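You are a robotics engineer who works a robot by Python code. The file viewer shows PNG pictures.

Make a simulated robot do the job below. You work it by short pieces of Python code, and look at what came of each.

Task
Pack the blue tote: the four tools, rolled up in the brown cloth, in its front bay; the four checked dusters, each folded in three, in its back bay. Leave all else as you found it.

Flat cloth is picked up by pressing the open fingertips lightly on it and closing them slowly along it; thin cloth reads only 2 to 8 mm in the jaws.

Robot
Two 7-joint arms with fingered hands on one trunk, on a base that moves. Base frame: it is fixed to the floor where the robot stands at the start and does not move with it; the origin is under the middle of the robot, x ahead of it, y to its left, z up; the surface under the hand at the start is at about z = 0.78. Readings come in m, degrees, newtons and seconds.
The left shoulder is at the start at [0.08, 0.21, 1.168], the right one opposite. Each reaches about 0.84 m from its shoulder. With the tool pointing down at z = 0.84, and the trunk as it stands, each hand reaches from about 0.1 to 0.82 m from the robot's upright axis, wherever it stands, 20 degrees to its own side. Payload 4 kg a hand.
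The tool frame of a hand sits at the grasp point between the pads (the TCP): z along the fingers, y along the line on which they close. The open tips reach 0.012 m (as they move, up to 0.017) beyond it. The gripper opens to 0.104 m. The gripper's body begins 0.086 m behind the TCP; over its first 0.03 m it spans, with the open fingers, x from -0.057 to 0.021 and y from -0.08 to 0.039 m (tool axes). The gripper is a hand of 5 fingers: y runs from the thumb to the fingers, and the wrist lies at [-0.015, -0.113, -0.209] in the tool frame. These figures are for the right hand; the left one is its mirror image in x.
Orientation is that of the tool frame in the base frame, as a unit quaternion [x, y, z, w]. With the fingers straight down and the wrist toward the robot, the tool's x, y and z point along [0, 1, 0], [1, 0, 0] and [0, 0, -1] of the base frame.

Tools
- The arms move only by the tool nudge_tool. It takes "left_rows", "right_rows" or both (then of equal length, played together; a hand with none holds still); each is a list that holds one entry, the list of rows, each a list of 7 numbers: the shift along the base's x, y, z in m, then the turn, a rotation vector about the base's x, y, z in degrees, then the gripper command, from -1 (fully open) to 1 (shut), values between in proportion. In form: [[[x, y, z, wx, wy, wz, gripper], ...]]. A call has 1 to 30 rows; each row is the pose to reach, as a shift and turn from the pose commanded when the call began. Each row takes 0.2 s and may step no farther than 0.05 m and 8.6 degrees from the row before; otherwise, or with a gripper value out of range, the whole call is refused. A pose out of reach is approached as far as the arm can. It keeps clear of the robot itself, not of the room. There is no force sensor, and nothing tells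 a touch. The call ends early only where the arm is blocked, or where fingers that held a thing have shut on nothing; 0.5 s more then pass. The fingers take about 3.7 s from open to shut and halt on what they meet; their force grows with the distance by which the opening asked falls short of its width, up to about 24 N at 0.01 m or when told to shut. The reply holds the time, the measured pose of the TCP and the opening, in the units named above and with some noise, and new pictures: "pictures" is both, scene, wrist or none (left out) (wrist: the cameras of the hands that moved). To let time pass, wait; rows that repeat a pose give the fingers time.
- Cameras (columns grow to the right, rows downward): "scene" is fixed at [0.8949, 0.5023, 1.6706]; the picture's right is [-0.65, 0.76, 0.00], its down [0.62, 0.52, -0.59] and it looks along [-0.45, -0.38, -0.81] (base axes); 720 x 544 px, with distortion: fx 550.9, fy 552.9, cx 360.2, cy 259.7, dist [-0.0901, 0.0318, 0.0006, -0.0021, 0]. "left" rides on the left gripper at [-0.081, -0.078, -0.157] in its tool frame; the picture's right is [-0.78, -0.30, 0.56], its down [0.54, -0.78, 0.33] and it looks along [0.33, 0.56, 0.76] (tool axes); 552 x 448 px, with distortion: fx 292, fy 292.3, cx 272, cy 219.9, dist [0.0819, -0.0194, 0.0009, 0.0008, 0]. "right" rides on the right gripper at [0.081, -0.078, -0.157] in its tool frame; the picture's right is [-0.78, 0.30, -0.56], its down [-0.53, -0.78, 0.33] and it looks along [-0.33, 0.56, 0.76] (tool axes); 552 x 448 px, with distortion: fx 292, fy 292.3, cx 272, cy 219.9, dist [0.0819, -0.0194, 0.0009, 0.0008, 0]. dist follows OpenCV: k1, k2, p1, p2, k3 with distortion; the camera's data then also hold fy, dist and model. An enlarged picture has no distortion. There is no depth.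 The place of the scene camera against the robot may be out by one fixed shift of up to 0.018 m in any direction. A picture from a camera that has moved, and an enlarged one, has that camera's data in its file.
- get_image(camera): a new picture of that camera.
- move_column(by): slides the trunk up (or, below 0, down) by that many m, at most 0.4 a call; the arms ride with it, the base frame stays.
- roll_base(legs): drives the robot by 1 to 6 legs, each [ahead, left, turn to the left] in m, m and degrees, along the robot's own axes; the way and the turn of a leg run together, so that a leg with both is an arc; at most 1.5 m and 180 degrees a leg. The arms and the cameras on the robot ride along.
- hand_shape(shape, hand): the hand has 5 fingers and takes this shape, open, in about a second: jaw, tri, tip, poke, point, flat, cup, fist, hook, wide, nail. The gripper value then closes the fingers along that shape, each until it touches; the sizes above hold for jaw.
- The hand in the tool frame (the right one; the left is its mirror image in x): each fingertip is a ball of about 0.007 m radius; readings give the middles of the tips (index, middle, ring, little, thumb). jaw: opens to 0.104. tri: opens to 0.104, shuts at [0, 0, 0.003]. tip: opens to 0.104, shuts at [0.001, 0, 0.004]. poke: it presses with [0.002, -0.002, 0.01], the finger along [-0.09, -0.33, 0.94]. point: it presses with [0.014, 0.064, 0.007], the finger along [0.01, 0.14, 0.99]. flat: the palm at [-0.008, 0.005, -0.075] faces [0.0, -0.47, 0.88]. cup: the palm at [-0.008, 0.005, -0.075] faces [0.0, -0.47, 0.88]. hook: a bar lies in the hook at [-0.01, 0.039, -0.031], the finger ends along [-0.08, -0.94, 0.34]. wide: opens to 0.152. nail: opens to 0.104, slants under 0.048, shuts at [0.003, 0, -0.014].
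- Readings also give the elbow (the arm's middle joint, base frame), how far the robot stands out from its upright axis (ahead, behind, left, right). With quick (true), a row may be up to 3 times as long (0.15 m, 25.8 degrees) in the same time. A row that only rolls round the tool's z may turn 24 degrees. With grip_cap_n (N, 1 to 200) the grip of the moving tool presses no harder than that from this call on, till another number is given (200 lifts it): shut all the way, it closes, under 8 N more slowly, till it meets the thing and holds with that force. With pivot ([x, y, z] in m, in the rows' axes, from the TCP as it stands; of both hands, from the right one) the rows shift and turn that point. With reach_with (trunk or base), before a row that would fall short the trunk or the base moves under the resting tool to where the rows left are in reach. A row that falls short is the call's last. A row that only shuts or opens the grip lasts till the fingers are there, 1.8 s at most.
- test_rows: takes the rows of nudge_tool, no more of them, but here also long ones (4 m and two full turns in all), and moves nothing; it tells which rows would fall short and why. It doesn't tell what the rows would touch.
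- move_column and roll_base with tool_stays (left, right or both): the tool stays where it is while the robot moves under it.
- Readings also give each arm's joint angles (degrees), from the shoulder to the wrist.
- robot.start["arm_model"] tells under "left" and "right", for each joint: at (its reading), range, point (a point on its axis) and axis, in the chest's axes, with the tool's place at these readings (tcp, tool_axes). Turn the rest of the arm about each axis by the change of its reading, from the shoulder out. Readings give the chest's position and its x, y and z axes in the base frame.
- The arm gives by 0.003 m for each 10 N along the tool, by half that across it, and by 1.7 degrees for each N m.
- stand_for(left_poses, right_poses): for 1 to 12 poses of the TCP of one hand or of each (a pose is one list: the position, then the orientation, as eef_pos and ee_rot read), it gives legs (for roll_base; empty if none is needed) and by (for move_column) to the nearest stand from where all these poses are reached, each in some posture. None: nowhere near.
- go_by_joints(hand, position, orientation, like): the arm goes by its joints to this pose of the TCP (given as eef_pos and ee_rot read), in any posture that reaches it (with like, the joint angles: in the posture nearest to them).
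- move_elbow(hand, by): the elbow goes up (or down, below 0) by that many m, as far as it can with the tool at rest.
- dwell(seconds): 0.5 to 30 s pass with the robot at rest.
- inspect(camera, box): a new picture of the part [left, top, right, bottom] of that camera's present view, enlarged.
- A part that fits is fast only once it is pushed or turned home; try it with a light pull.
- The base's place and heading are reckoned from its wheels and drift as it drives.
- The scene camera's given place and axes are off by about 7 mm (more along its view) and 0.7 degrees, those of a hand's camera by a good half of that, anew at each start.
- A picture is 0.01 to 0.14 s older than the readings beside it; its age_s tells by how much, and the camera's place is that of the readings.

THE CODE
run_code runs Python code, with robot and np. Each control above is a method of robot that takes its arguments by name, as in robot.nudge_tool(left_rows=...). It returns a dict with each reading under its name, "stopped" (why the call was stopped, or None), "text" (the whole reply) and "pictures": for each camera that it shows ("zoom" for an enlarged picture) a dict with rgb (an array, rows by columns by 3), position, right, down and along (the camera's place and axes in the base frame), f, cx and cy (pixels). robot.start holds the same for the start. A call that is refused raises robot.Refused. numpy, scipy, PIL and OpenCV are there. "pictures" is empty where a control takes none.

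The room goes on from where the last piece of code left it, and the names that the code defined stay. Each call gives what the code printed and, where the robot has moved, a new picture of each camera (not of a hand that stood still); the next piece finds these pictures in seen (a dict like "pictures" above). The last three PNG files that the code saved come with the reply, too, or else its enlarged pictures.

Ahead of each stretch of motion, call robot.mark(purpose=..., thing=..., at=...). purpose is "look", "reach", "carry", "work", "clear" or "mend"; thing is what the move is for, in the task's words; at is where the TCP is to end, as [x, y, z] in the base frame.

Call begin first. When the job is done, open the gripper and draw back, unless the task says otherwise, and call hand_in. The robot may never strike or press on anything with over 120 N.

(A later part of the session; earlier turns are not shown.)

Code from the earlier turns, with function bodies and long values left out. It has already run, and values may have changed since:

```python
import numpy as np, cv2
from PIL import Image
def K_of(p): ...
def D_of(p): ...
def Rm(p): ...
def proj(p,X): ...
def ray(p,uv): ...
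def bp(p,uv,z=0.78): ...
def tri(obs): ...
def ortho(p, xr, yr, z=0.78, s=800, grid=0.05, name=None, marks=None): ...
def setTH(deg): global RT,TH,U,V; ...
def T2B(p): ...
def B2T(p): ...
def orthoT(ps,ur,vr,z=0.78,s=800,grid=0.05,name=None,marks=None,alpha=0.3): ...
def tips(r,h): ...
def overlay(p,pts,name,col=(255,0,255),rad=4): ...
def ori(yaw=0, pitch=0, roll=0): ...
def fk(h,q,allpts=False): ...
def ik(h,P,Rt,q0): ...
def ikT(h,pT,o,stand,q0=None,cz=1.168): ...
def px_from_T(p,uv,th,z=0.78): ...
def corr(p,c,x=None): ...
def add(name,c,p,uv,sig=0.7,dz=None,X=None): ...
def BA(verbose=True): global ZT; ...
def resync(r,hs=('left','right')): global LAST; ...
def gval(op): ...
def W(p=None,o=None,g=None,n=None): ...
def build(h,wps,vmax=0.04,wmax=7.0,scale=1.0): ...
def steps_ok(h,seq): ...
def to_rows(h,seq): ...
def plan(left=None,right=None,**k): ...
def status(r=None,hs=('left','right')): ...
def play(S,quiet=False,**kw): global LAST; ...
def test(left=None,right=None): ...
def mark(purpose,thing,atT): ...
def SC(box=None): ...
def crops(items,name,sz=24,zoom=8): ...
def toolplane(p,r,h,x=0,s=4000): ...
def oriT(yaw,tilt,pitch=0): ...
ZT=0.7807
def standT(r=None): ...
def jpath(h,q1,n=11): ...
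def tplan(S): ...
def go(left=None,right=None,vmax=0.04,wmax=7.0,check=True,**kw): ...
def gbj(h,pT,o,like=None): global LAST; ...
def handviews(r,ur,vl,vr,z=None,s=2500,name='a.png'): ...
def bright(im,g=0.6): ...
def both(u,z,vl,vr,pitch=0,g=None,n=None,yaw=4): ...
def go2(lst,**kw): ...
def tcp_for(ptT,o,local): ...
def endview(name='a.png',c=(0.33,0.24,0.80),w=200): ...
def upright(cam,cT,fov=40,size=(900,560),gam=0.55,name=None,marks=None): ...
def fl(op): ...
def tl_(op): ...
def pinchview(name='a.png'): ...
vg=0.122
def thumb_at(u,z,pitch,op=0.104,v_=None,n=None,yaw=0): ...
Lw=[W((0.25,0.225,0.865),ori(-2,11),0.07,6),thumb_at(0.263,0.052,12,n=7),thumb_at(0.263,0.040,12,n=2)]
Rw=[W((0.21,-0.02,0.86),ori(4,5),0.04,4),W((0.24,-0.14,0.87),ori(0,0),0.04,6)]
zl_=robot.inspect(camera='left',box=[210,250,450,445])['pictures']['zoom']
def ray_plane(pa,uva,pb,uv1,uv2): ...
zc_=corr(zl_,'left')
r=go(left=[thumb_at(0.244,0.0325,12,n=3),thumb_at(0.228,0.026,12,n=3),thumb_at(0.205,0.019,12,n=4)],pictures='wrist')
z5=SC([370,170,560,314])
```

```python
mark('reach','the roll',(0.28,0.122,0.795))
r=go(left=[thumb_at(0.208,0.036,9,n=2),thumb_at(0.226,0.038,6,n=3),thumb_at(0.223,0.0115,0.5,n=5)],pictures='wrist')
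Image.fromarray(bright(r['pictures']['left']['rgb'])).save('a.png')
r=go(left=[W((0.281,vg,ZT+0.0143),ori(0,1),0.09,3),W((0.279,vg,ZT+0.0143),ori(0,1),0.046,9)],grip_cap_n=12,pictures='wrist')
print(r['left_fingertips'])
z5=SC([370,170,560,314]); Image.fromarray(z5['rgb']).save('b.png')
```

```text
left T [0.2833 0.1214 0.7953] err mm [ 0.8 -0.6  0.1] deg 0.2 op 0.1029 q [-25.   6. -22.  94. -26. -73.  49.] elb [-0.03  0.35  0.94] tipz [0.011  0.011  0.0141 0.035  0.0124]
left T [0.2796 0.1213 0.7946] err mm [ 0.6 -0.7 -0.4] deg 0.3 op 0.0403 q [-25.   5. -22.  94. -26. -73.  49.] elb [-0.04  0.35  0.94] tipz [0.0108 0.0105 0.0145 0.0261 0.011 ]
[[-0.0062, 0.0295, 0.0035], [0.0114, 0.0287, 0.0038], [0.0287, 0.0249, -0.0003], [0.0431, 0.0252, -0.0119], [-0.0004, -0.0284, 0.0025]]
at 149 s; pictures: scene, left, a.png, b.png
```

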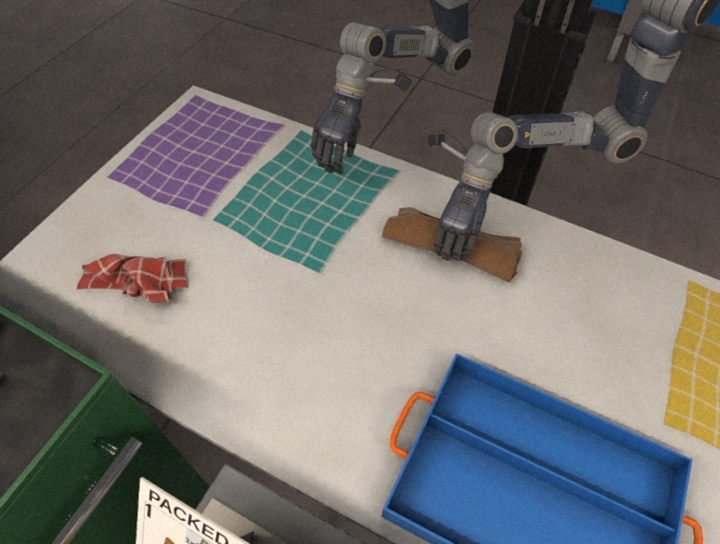

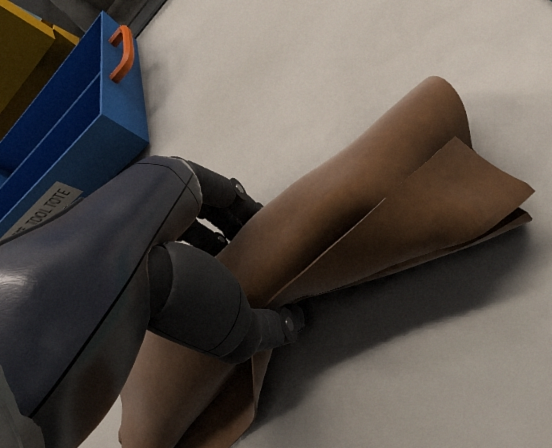

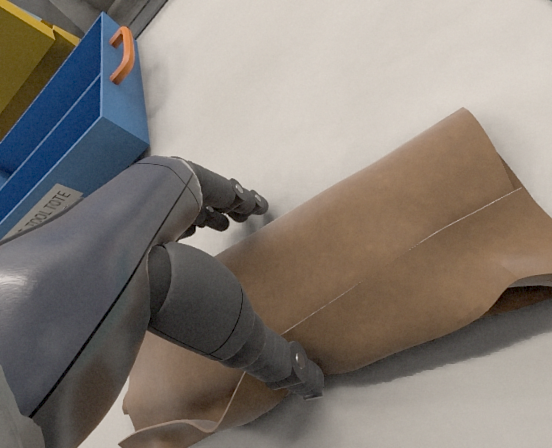

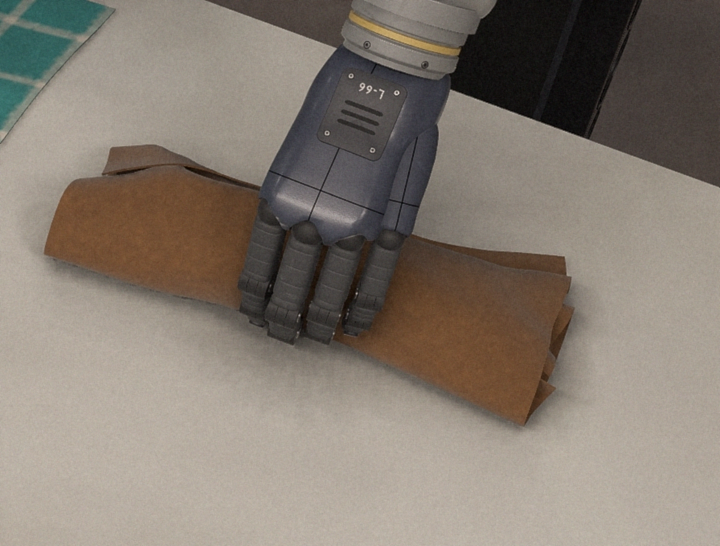

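```python
r=go(left=[W(g=0.022,n=4)],grip_cap_n=14); print(r['left_fingertips'])
mark('carry',"the roll, to the tote's front bay",(0.585,0.425,0.81))
r=go(left=[W((0.279,vg,ZT+0.03),ori(0,6),None,3),W((0.285,vg+0.005,ZT+0.06),ori(0,36),None,6)],pictures='wrist'); print(r['left_fingertips'])
z5=SC([370,150,560,294]); Image.fromarray(z5['rgb']).save('b.png')
Image.fromarray(bright(robot.get_image(camera='right')['pictures']['right']['rgb'])).save('a.png')
```

```text
left T [0.2796 0.1214 0.7941] err mm [ 0.6 -0.6 -0.9] deg 0.3 op 0.037 q [-25.   5. -22.  94. -26. -73.  49.] elb [-0.04  0.35  0.94] tipz [0.0104 0.0097 0.013  0.0254 0.0098]
[[-0.006, 0.0282, 0.0034], [0.0117, 0.0244, 0.004], [0.0287, 0.0241, 0.0007], [0.042, 0.0232, -0.0117], [-0.0011, -0.0254, 0.0033]]
left T [0.2859 0.1262 0.84  ] err mm [ 0.9 -0.8 -0.7] deg 0.2 op 0.0355 q [-30.  -9. -26.  94. -76. -56.  84.] elb [-0.1   0.39  0.94] tipz [0.0716 0.0704 0.0719 0.0809 0.0418]
[[-0.0059, 0.0272, 0.0046], [0.0117, 0.0244, 0.004], [0.0272, 0.023, 0.001], [0.0418, 0.0217, -0.0111], [-0.0031, -0.026, 0.0028]]
at 155 s; pictures: scene, left, b.png, a.png
```

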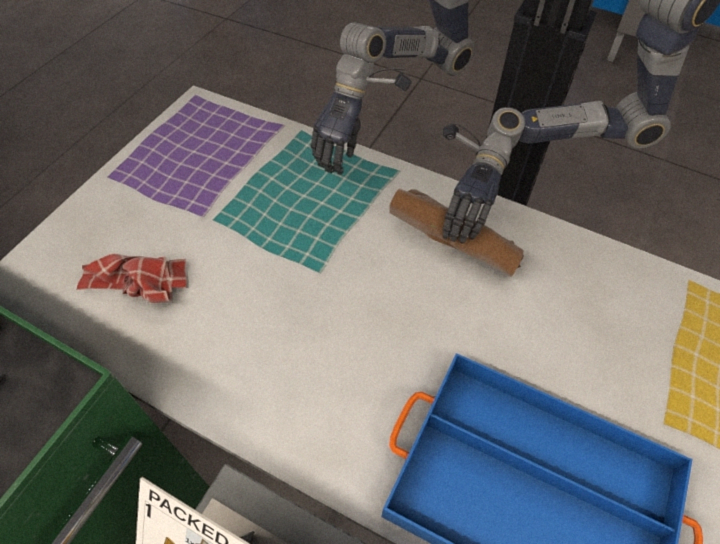

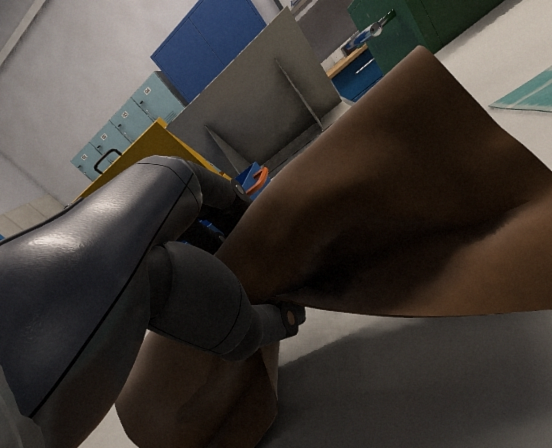

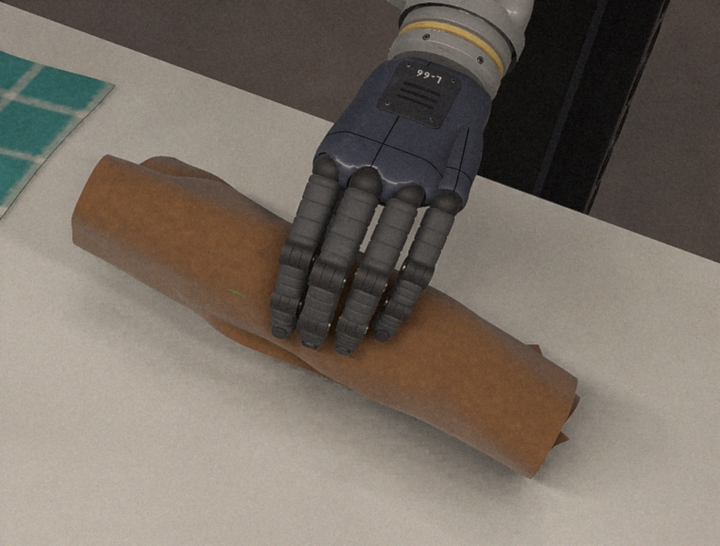

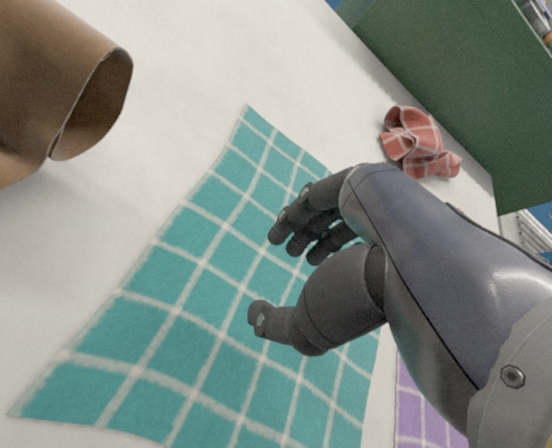

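```python
pl=corr(robot.get_image(camera='left')['pictures']['left'],'left'); pr=corr(robot.get_image(camera='right')['pictures']['right'],'right')
Image.fromarray(bright(pl['rgb'],0.45)).save('a.png')
X,res=tri([(z5,(73,243)),(pr,(131,70))]); print('right end far',B2T(X),res)
X,res=tri([(z5,(105,156)),(pl,(420,46))]); print('right end top',B2T(X),res)
X,res=tri([(z5,(532,476)),(pl,(116,405))]); print('left end',B2T(X),res)
Image.fromarray(bright(SC([485,225,540,290])['rgb'],0.55)).save('b.png')
Image.fromarray(bright(robot.inspect(camera='right',box=[0,0,240,195])['pictures']['zoom']['rgb'],0.55)).save('c.png')
```

```text
right end far [0.3174 0.0037 0.8597] [np.float64(0.0014025953751870606), np.float64(0.0014025953751871012)]
right end top [0.2833 0.0041 0.896 ] [np.float64(0.0014682051757751774), np.float64(0.0014682051757751611)]
left end [0.2867 0.2792 0.8131] [np.float64(0.022362410431315562), np.float64(0.022362410431315722)]
at 155 s; pictures: a.png, b.png, c.png
```

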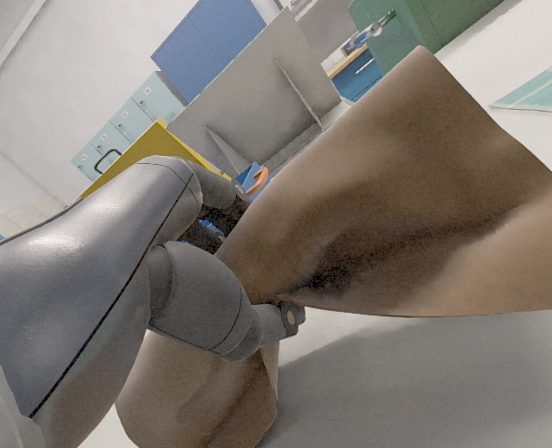

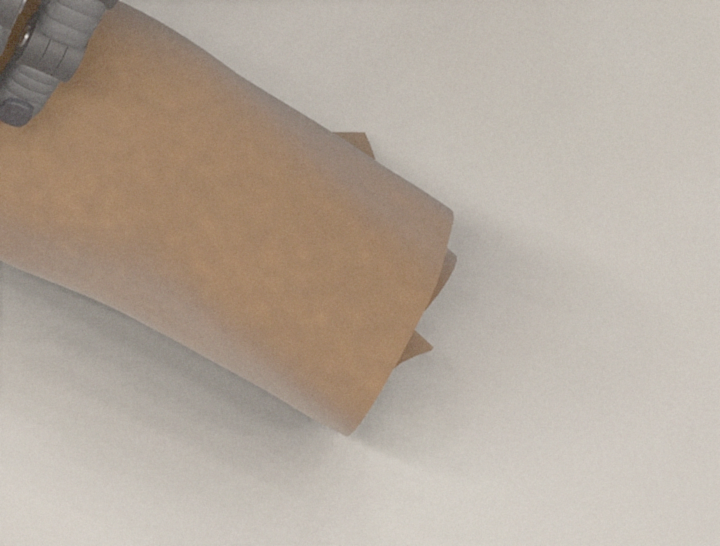

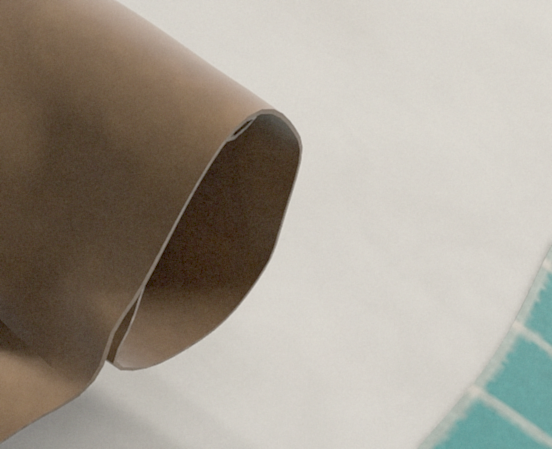

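```python
mark('work','the roll: turn it on and free its loose end',(0.285,0.127,0.81))
vg=0.127
r=go(left=[thumb_at(0.266,0.0135,33,op=0.0355,n=5)|dict(g=0.022)])
r=go(left=[thumb_at(0.245,0.0135,28,op=0.06,n=5),thumb_at(0.215,0.016,18,op=0.104,n=8)],pictures='wrist')
z5=SC([370,170,560,314]); Image.fromarray(z5['rgb']).save('b.png')
Image.fromarray(bright(robot.inspect(camera='right',box=[0,60,240,255])['pictures']['zoom']['rgb'],0.55)).save('c.png')
```

```text
left T [0.2869 0.1268 0.8097] err mm [ 1.1 -0.2 -0.3] deg 0.1 op 0.0355 q [-30.  -8. -25.  90. -75. -54.  85.] elb [-0.1   0.39  0.94] tipz [0.04   0.039  0.0407 0.0502 0.0125]
left T [0.2715 0.1262 0.8169] err mm [ 0.7 -0.8 -0.6] deg 0.2 op 0.1025 q [-28.  -6. -25.  99. -49. -62.  63.] elb [-0.09  0.38  0.94] tipz [0.0513 0.0505 0.0538 0.0687 0.0157]
at 160 s; pictures: scene, left, b.png, c.png
```

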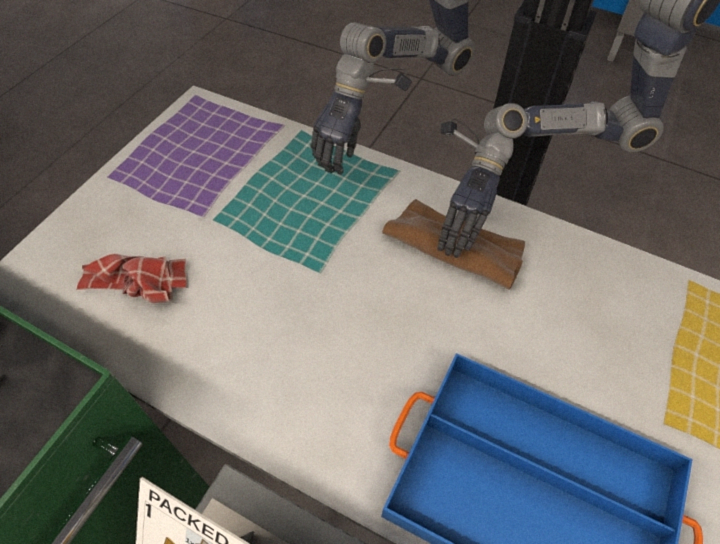

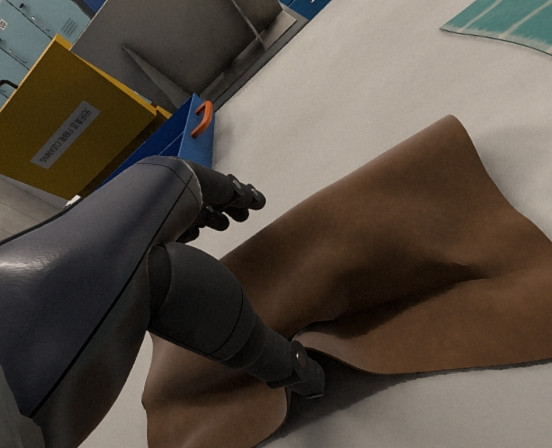

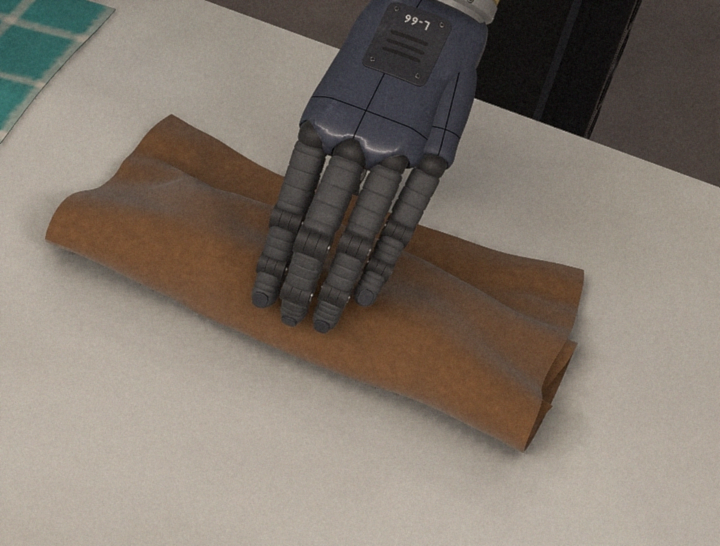

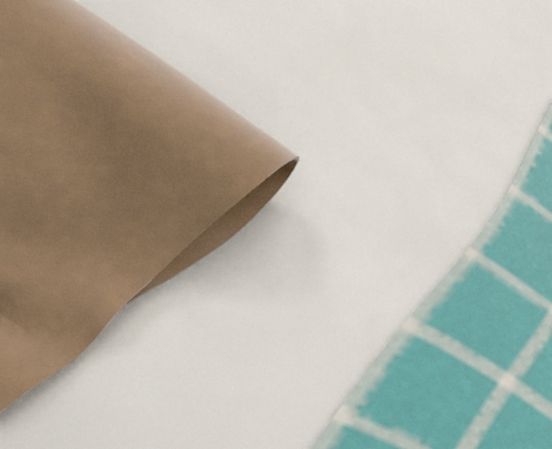

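```python
r=go(left=[thumb_at(0.197,0.022,14,n=3),thumb_at(0.205,0.048,6,n=3),thumb_at(0.226,0.052,2,n=2)],pictures='wrist')
z5=SC([370,170,560,314]); pl=corr(r['pictures']['left'],'left')
Image.fromarray(np.hstack([bright(orthoT(p,(0.17,0.37),(-0.03,0.30),z=ZT+0.012,s=2000,grid=0.02,marks=B2T(tips(r,'left'))),0.7) for p in ([pl],[z5])])).save('a.png')
```

```text
left T [0.2862 0.1265 0.837 ] err mm [ 0.8 -0.5 -0.3] deg 0.2 op 0.1017 q [-24.   7. -22. 100. -25. -79.  46.] elb [-0.03  0.35  0.94] tipz [0.0552 0.0544 0.0575 0.075  0.0526]
at 162 s; pictures: scene, left, a.png
```

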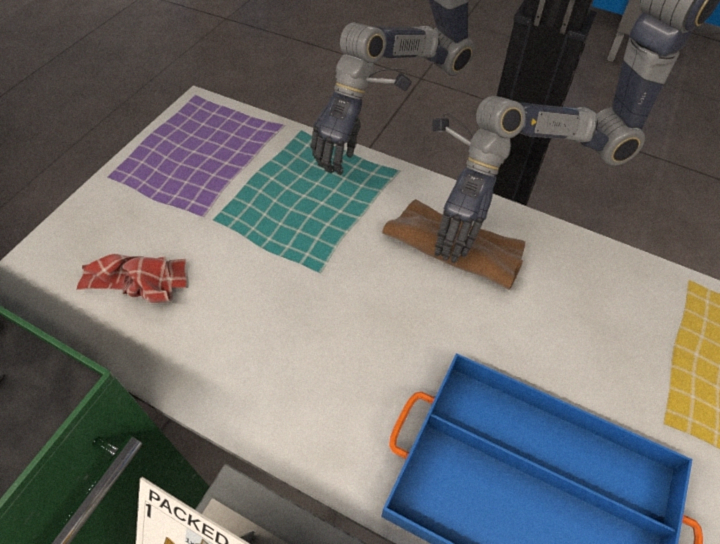

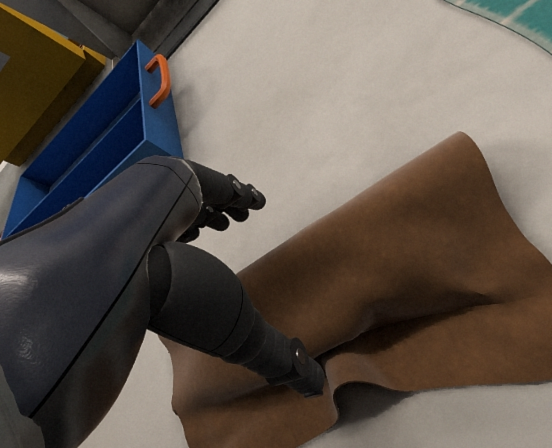

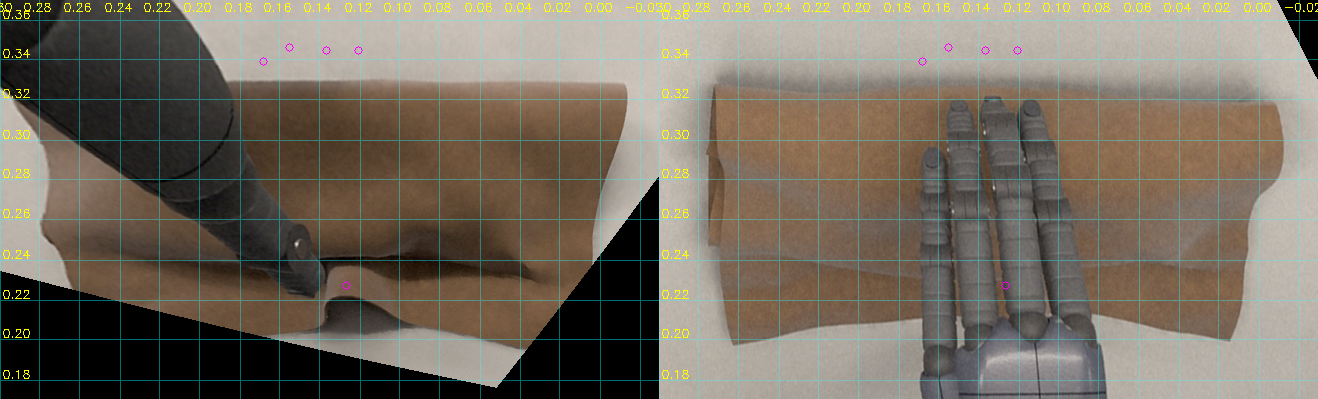

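```python
mark('reach','the roll',(0.28,0.14,0.795))
vg=0.140
r=go(left=[thumb_at(0.2235,0.03,1.5,n=3),thumb_at(0.223,0.012,0.8,n=3)])
r=go(left=[W((0.282,vg,ZT+0.0145),ori(0,1),0.09,3),W((0.281,vg,ZT+0.0145),ori(0,1),0.046,8),W(g=0.022,n=4)],grip_cap_n=14,pictures='wrist')
print(r['left_fingertips'])
z5=SC([370,170,560,314]); Image.fromarray(z5['rgb']).save('b.png')
tt=[SC(b) for b in ([370,330,570,481],[520,393,720,544],[370,393,570,544])]
Image.fromarray(np.vstack([orthoT(tt,(0.5,0.84),(0.18,0.70),z=zz,s=1700,grid=0.02) for zz in (0.785,0.842)])).save('a.png')
```

```text
left T [0.283  0.1398 0.7953] err mm [ 0.5 -0.2 -0.7] deg 0.2 op 0.1017 q [-22.   3. -21.  96. -25. -71.  46.] elb [-0.05  0.36  0.94] tipz [0.0125 0.0116 0.0145 0.0321 0.012 ]
left T [0.2821 0.1392 0.7951] err mm [ 1.1 -0.8 -0.1] deg 0.2 op 0.0518 q [-22.   3. -21.  96. -25. -71.  46.] elb [-0.05  0.36  0.94] tipz [0.0112 0.0108 0.0138 0.0268 0.0114]
[[-0.0053, 0.0343, 0.0037], [0.0106, 0.0355, 0.0041], [0.0282, 0.0362, 0.0011], [0.0433, 0.0311, -0.0121], [-0.0017, -0.0327, 0.0025]]
at 169 s; pictures: scene, left, b.png, a.png
```

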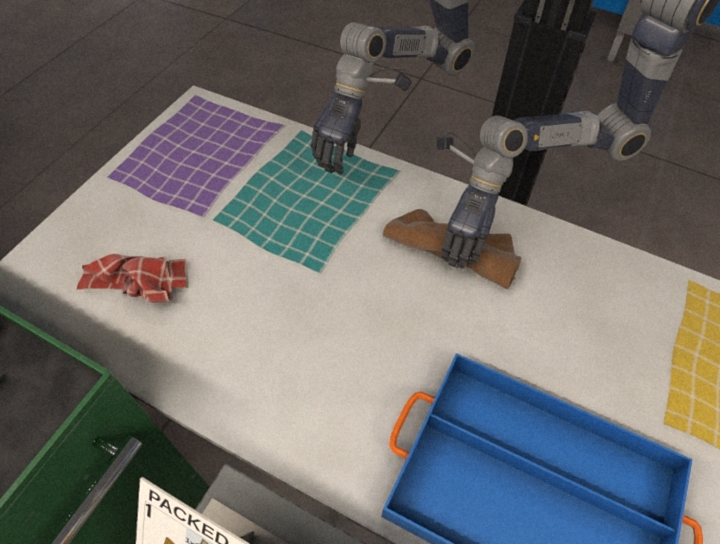

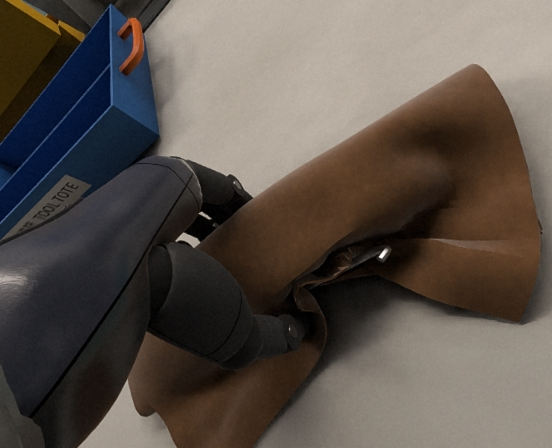

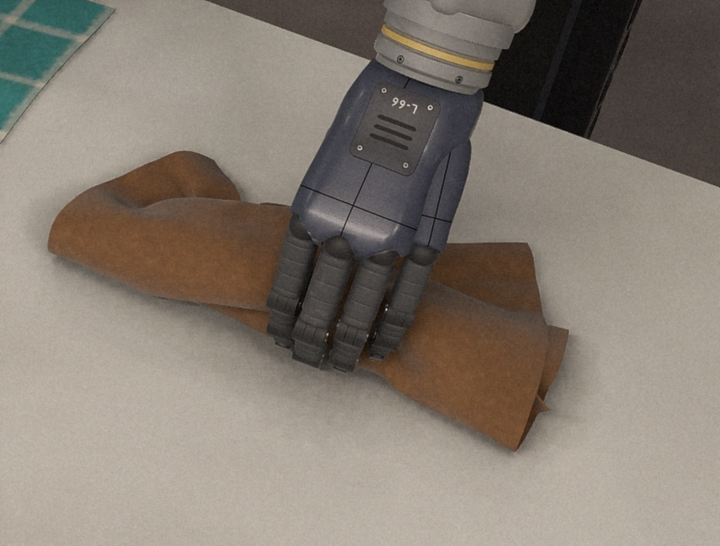

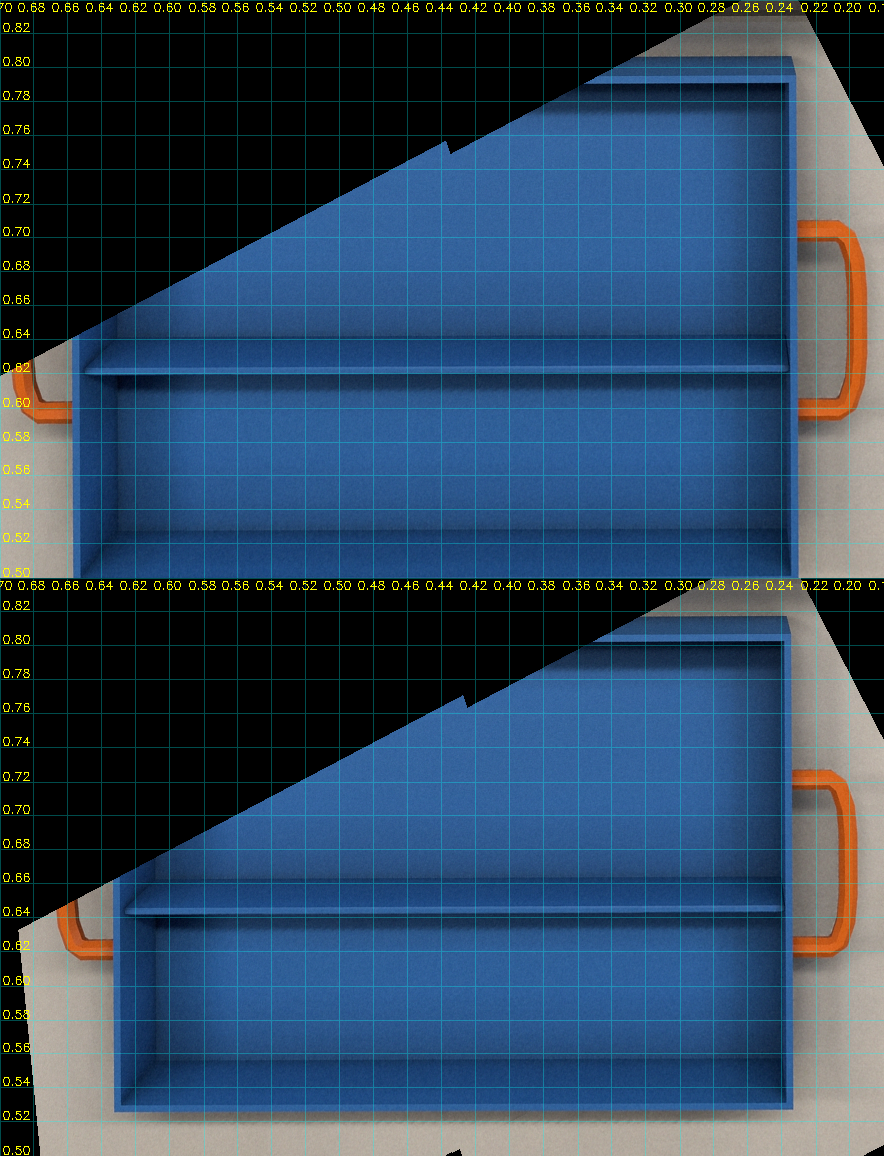

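```python
zl_=robot.inspect(camera='left',box=[270,200,450,346])['pictures']['zoom']; Image.fromarray(bright(zl_['rgb'],0.5)).save('a.png')
zl2=robot.inspect(camera='left',box=[330,220,422,295])['pictures']['zoom']; Image.fromarray(bright(zl2['rgb'],0.5)).save('b.png')
Image.fromarray(bright(robot.get_image(camera='right')['pictures']['right']['rgb'],0.55)).save('c.png')
print(B2T(bp(corr(seen['left'],'left'),[(383,255)],ZT+0.012)))
```

```text
[[0.2587 0.0759 0.7927]]
at 173 s; pictures: a.png, b.png, c.png
```

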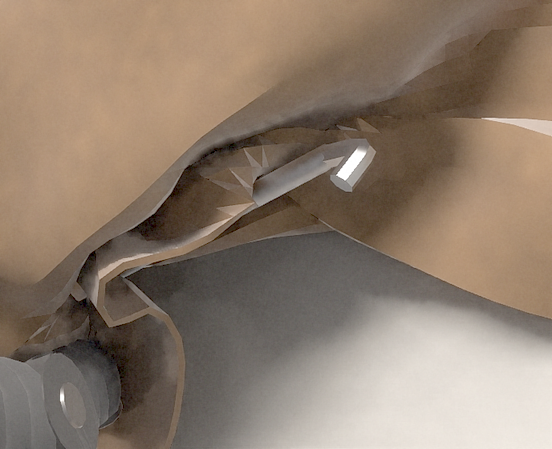

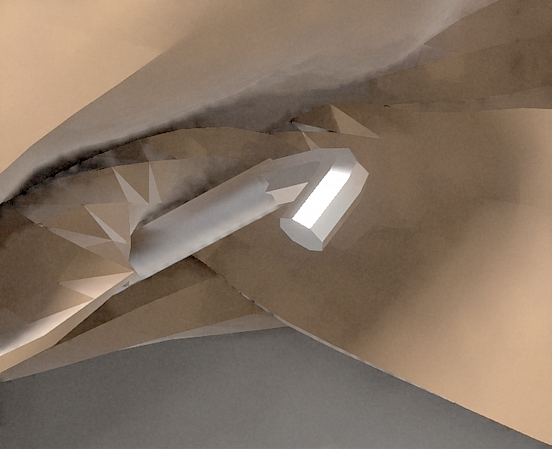

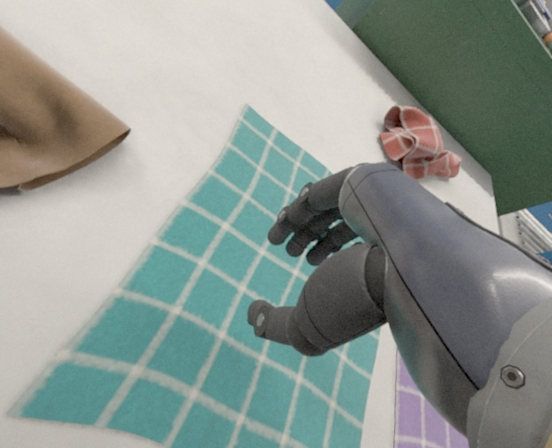

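```python
mark('carry',"the roll, to the tote's front bay",(0.59,0.432,0.815))
r=go(left=[W((0.281,vg,ZT+0.028),ori(0,2),None,3),W((0.287,vg+0.005,ZT+0.065),ori(0,8),None,4)],pictures='wrist'); print(r['left_fingertips'],r['time_s'])
z5=SC([370,150,560,294]); Image.fromarray(bright(z5['rgb'],0.8)).save('b.png')
Image.fromarray(bright(robot.get_image(camera='right')['pictures']['right']['rgb'])).save('a.png')
Image.fromarray(bright(r['pictures']['left']['rgb'],0.5)).save('c.png')
```

```text
left T [0.2876 0.1451 0.8449] err mm [ 0.6  0.1 -0.8] deg 0.4 op 0.0514 q [-23.   1. -22. 104. -31. -73.  45.] elb [-0.06  0.36  0.94] tipz [0.0649 0.065  0.0682 0.0807 0.0573]
[[-0.0063, 0.0345, 0.004], [0.0106, 0.0355, 0.0041], [0.0282, 0.0362, 0.0011], [0.0433, 0.0311, -0.0121], [-0.0017, -0.0327, 0.0025]] 176.0
at 177 s; pictures: scene, left, b.png, a.png, c.png
```

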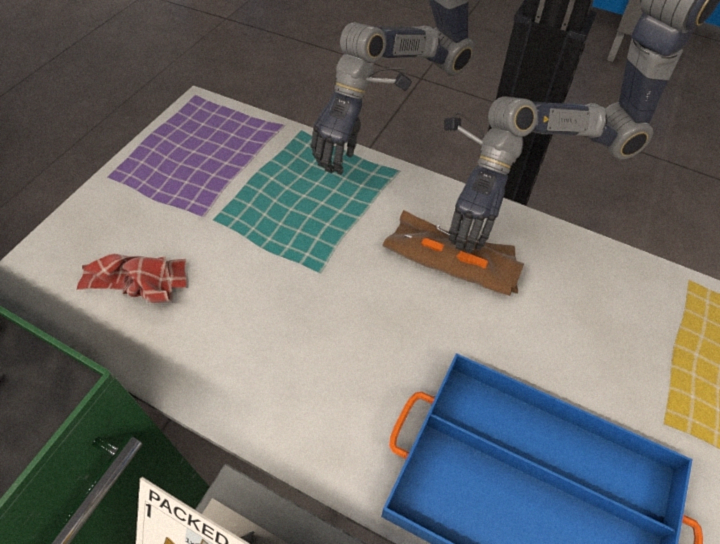

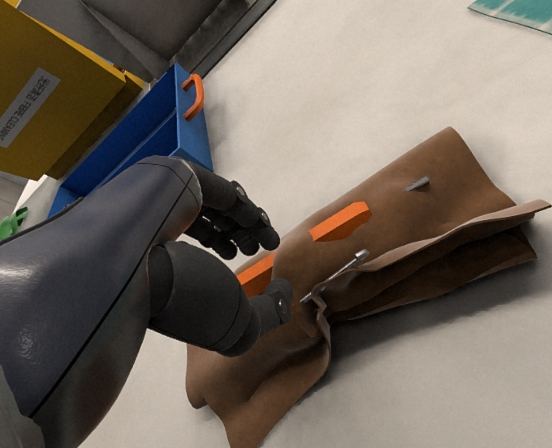

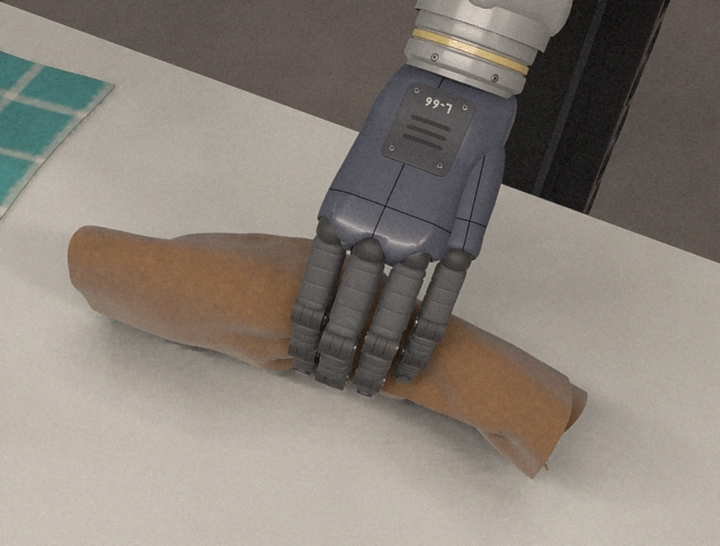

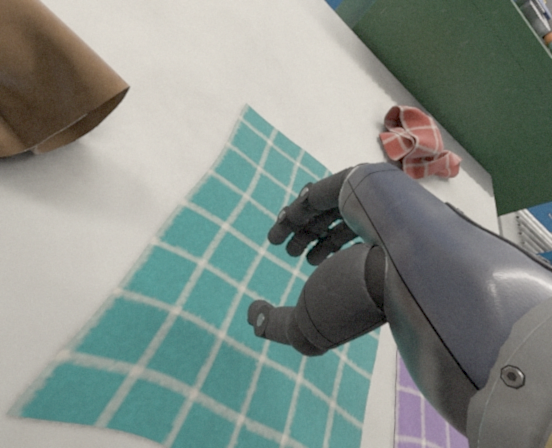

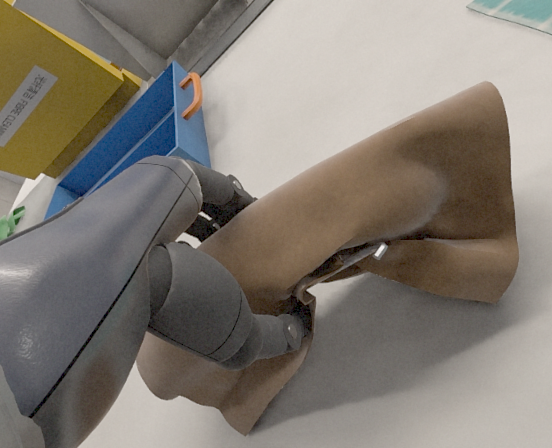

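```python
z5=SC([370,180,540,308]); Image.fromarray(bright(z5['rgb'],0.8)).save('b.png')
r=robot.inspect(camera='left',box=[180,110,552,412]); Image.fromarray(bright(r['pictures']['zoom']['rgb'],0.6)).save('a.png')
print(r['text'][:400])
Image.fromarray(bright(robot.inspect(camera='right',box=[0,60,240,255])['pictures']['zoom']['rgb'],0.55)).save('c.png')
```

```text
1.53 times; it has an f, cx and cy of its own
at 178 s; pictures: b.png, a.png, c.png
```

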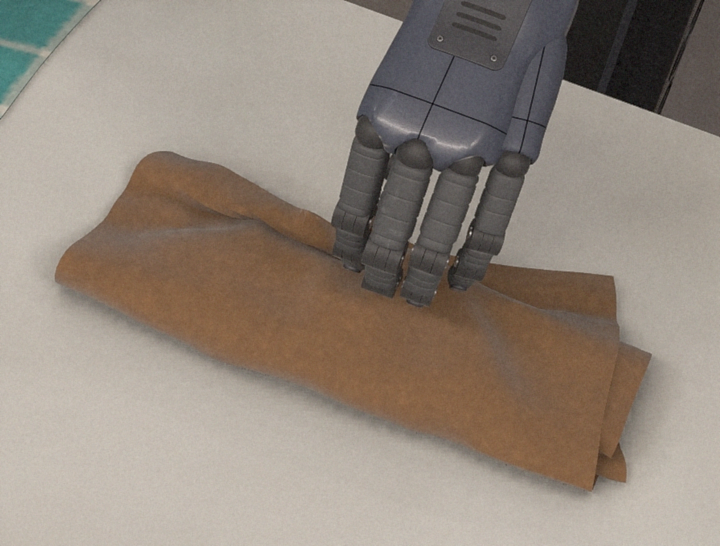

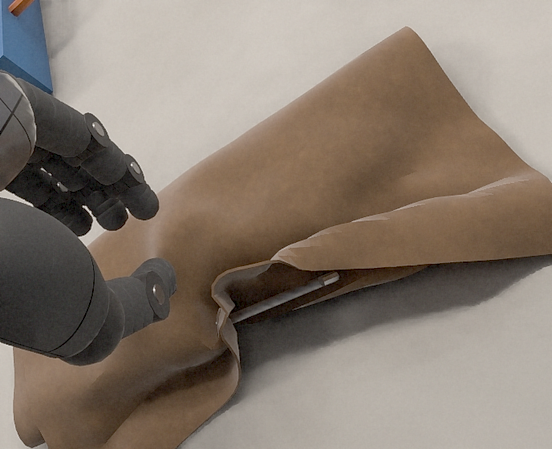

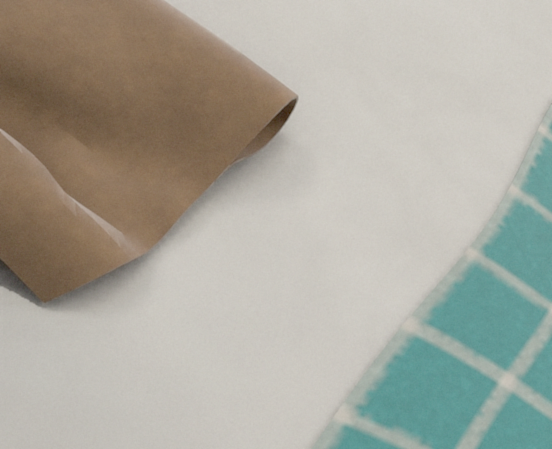

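```python
mark('mend',"the roll's loose end, turned up by the fall",(0.24,0.09,0.81))
r=go(left=[W((0.283,0.17,0.86),ori(-3,8),0.04,3),W((0.27,0.33,0.865),ori(-15,8),0.07,7)],right=[W((0.24,-0.13,0.868),None,0.04,3),W((0.235,0.06,0.86),ori(0,8),0.04,7)],pictures='wrist')
z5=SC([370,180,540,308]); Image.fromarray(bright(z5['rgb'],0.8)).save('b.png')
zl_=corr(robot.inspect(camera='left',box=[300,0,552,260])['pictures']['zoom'],'left'); zr_=corr(robot.inspect(camera='right',box=[40,120,340,430])['pictures']['zoom'],'right')
Image.fromarray(bright(zl_['rgb'],0.6)).save('a.png'); Image.fromarray(bright(zr_['rgb'],0.6)).save('c.png')
```

```text
left T [0.2705 0.3291 0.8639] err mm [ 0.5 -0.9 -1.1] deg 0.1 op 0.0696 q [ -5. -15.  12. 121.  20. -64. -22.] elb [-0.15  0.35  0.95] tipz [0.0847 0.0848 0.0882 0.1025 0.0743]
right T [0.2362 0.0596 0.8597] err mm [ 1.2 -0.4 -0.3] deg 0.2 op 0.0403 q [-12. -18. -22. 121. -30. -66.  34.] elb [-0.15 -0.1   0.96] tipz [0.0788 0.0794 0.0822 0.0954 0.072 ]
at 181 s; pictures: scene, right, left, b.png, a.png, c.png
```

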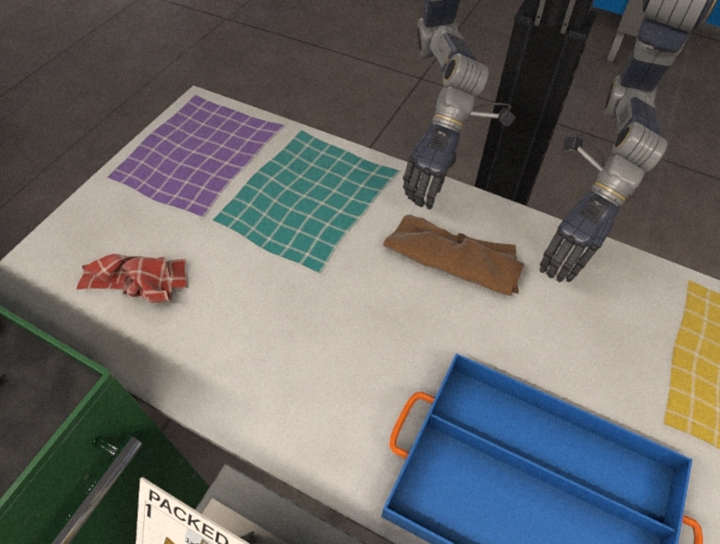

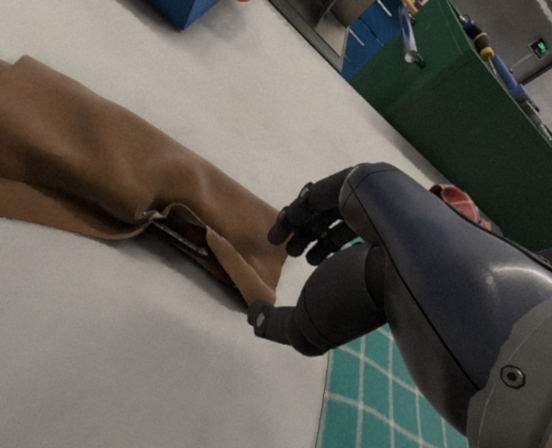

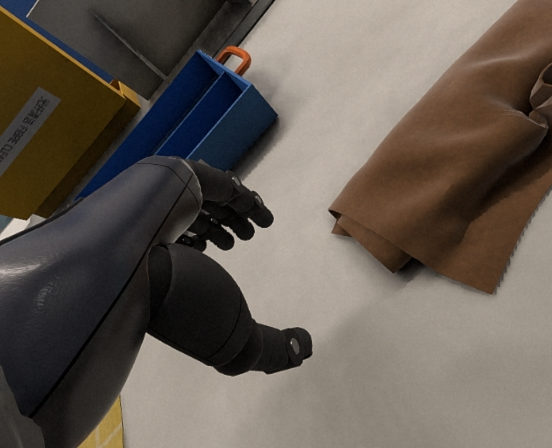

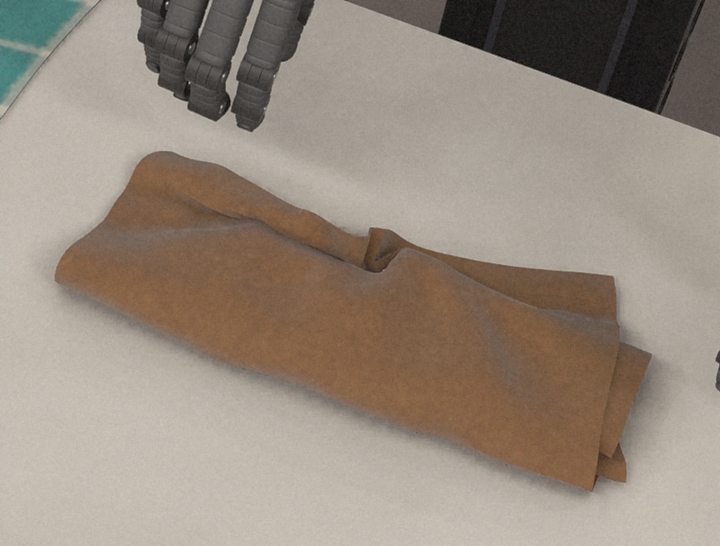

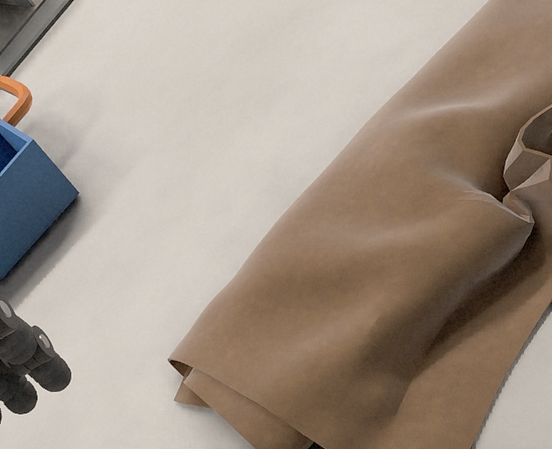

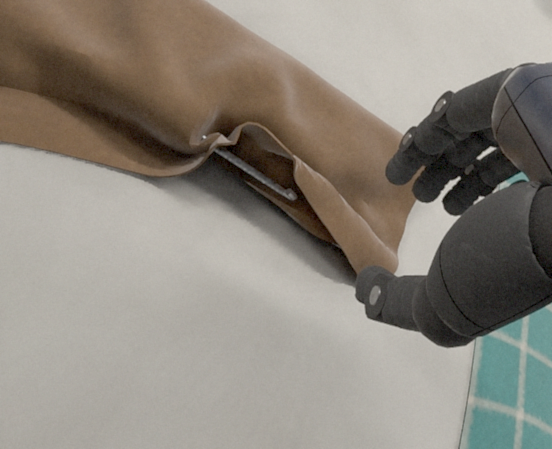

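```python
for nm,obs in (('hem tip',[(zr_,(300,163)),(z5,(303,210))]),('neck',[(zr_,(204,137)),(zl_,(530,220)),(z5,(405,250))]),('crumple top',[(zr_,(245,124)),(zl_,(545,108))])):
    X,res=tri(obs); print(nm,B2T(X)-[0,0,ZT],np.round(res,4))
for zz in (0.005,0.015,0.025): print(zz,B2T(bp(zr_,[(292,196),(220,153),(398,262)],ZT+zz)))
zz_=robot.inspect(camera='right',box=[125,180,235,270])['pictures']['zoom']; Image.fromarray(bright(zz_['rgb'],0.5)).save('a.png')
orthoT([z5],(0.17,0.38),(-0.03,0.31),z=ZT+0.022,s=2600,grid=0.02,name='b.png');
```

```text
hem tip [0.2678 0.1014 0.0353] [0.0018 0.0018]
neck [0.2568 0.1501 0.022 ] [0.0046 0.0024 0.0039]
crumple top [0.2605 0.1344 0.0538] [0.0025 0.0025]
0.005 [[0.2666 0.0884 0.7857]
 [0.2671 0.1351 0.7857]
 [0.264  0.0073 0.7857]]
0.015 [[0.2605 0.0909 0.7957]
 [0.261  0.1355 0.7957]
 [0.258  0.0135 0.7957]]
0.025 [[0.2545 0.0934 0.8057]
 [0.255  0.1359 0.8057]
 [0.2521 0.0197 0.8057]]
at 181 s; pictures: a.png, b.png
```

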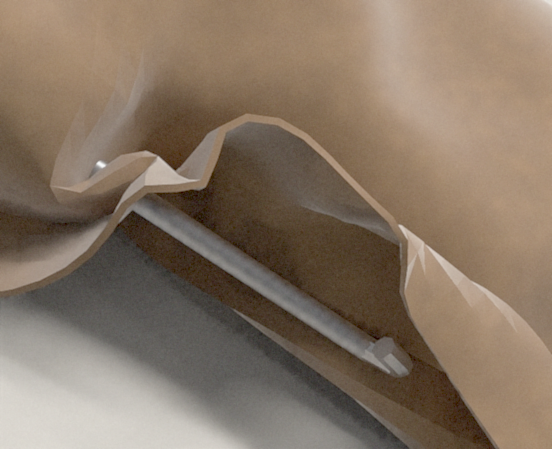

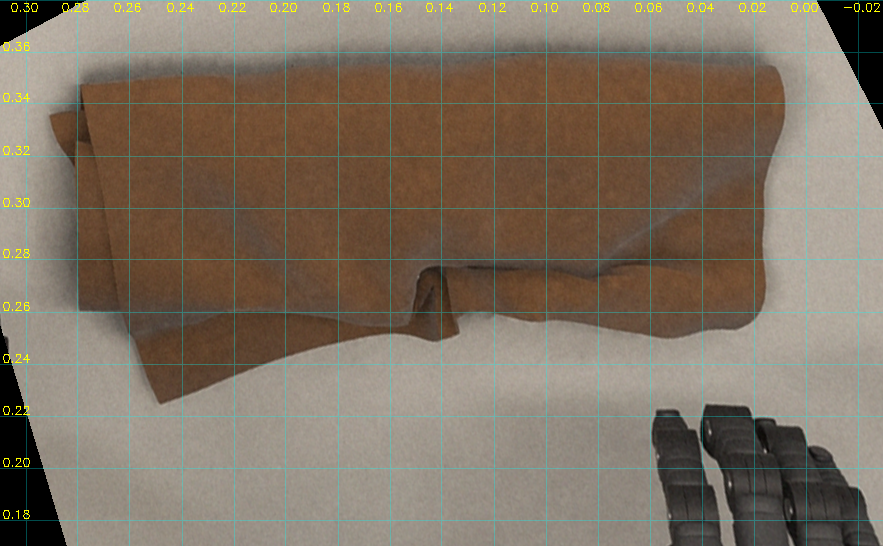

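```python
r=go(right=[W((0.258,0.112,ZT+0.065),ori(0,8),0.028,4),W((0.2635,0.116,ZT+0.0395),ori(0,8),0.028,4)],pictures='wrist')
Image.fromarray(bright(robot.inspect(camera='right',box=[170,190,350,336])['pictures']['zoom']['rgb'],0.5)).save('a.png')
r=go(right=[W(g=0.0,n=6),W(n=2)],grip_cap_n=18); print(r['right_fingertips'])
Image.fromarray(bright(robot.inspect(camera='right',box=[170,190,350,336])['pictures']['zoom']['rgb'],0.5)).save('b.png')
```

```text
right T [0.2641 0.1157 0.8204] err mm [ 0.6 -0.3  0.2] deg 0.2 op 0.0292 q [-14.  -7. -29. 106. -34. -67.  46.] elb [-0.1  -0.09  0.94] tipz [0.039  0.0388 0.0429 0.0551 0.0338]
right T [0.264  0.1158 0.8203] err mm [ 0.5 -0.2  0.1] deg 0.2 op 0.0052 q [-14.  -7. -29. 106. -34. -67.  46.] elb [-0.1  -0.09  0.94] tipz [0.0373 0.039  0.0409 0.0532 0.0407]
[[0.0064, 0.0096, 0.0036], [-0.0115, 0.0069, 0.0016], [-0.0273, 0.0059, -0.0005], [-0.0423, 0.0076, -0.0126], [0.0004, 0.0017, -0.0009]]
at 187 s; pictures: scene, right, a.png, b.png
```

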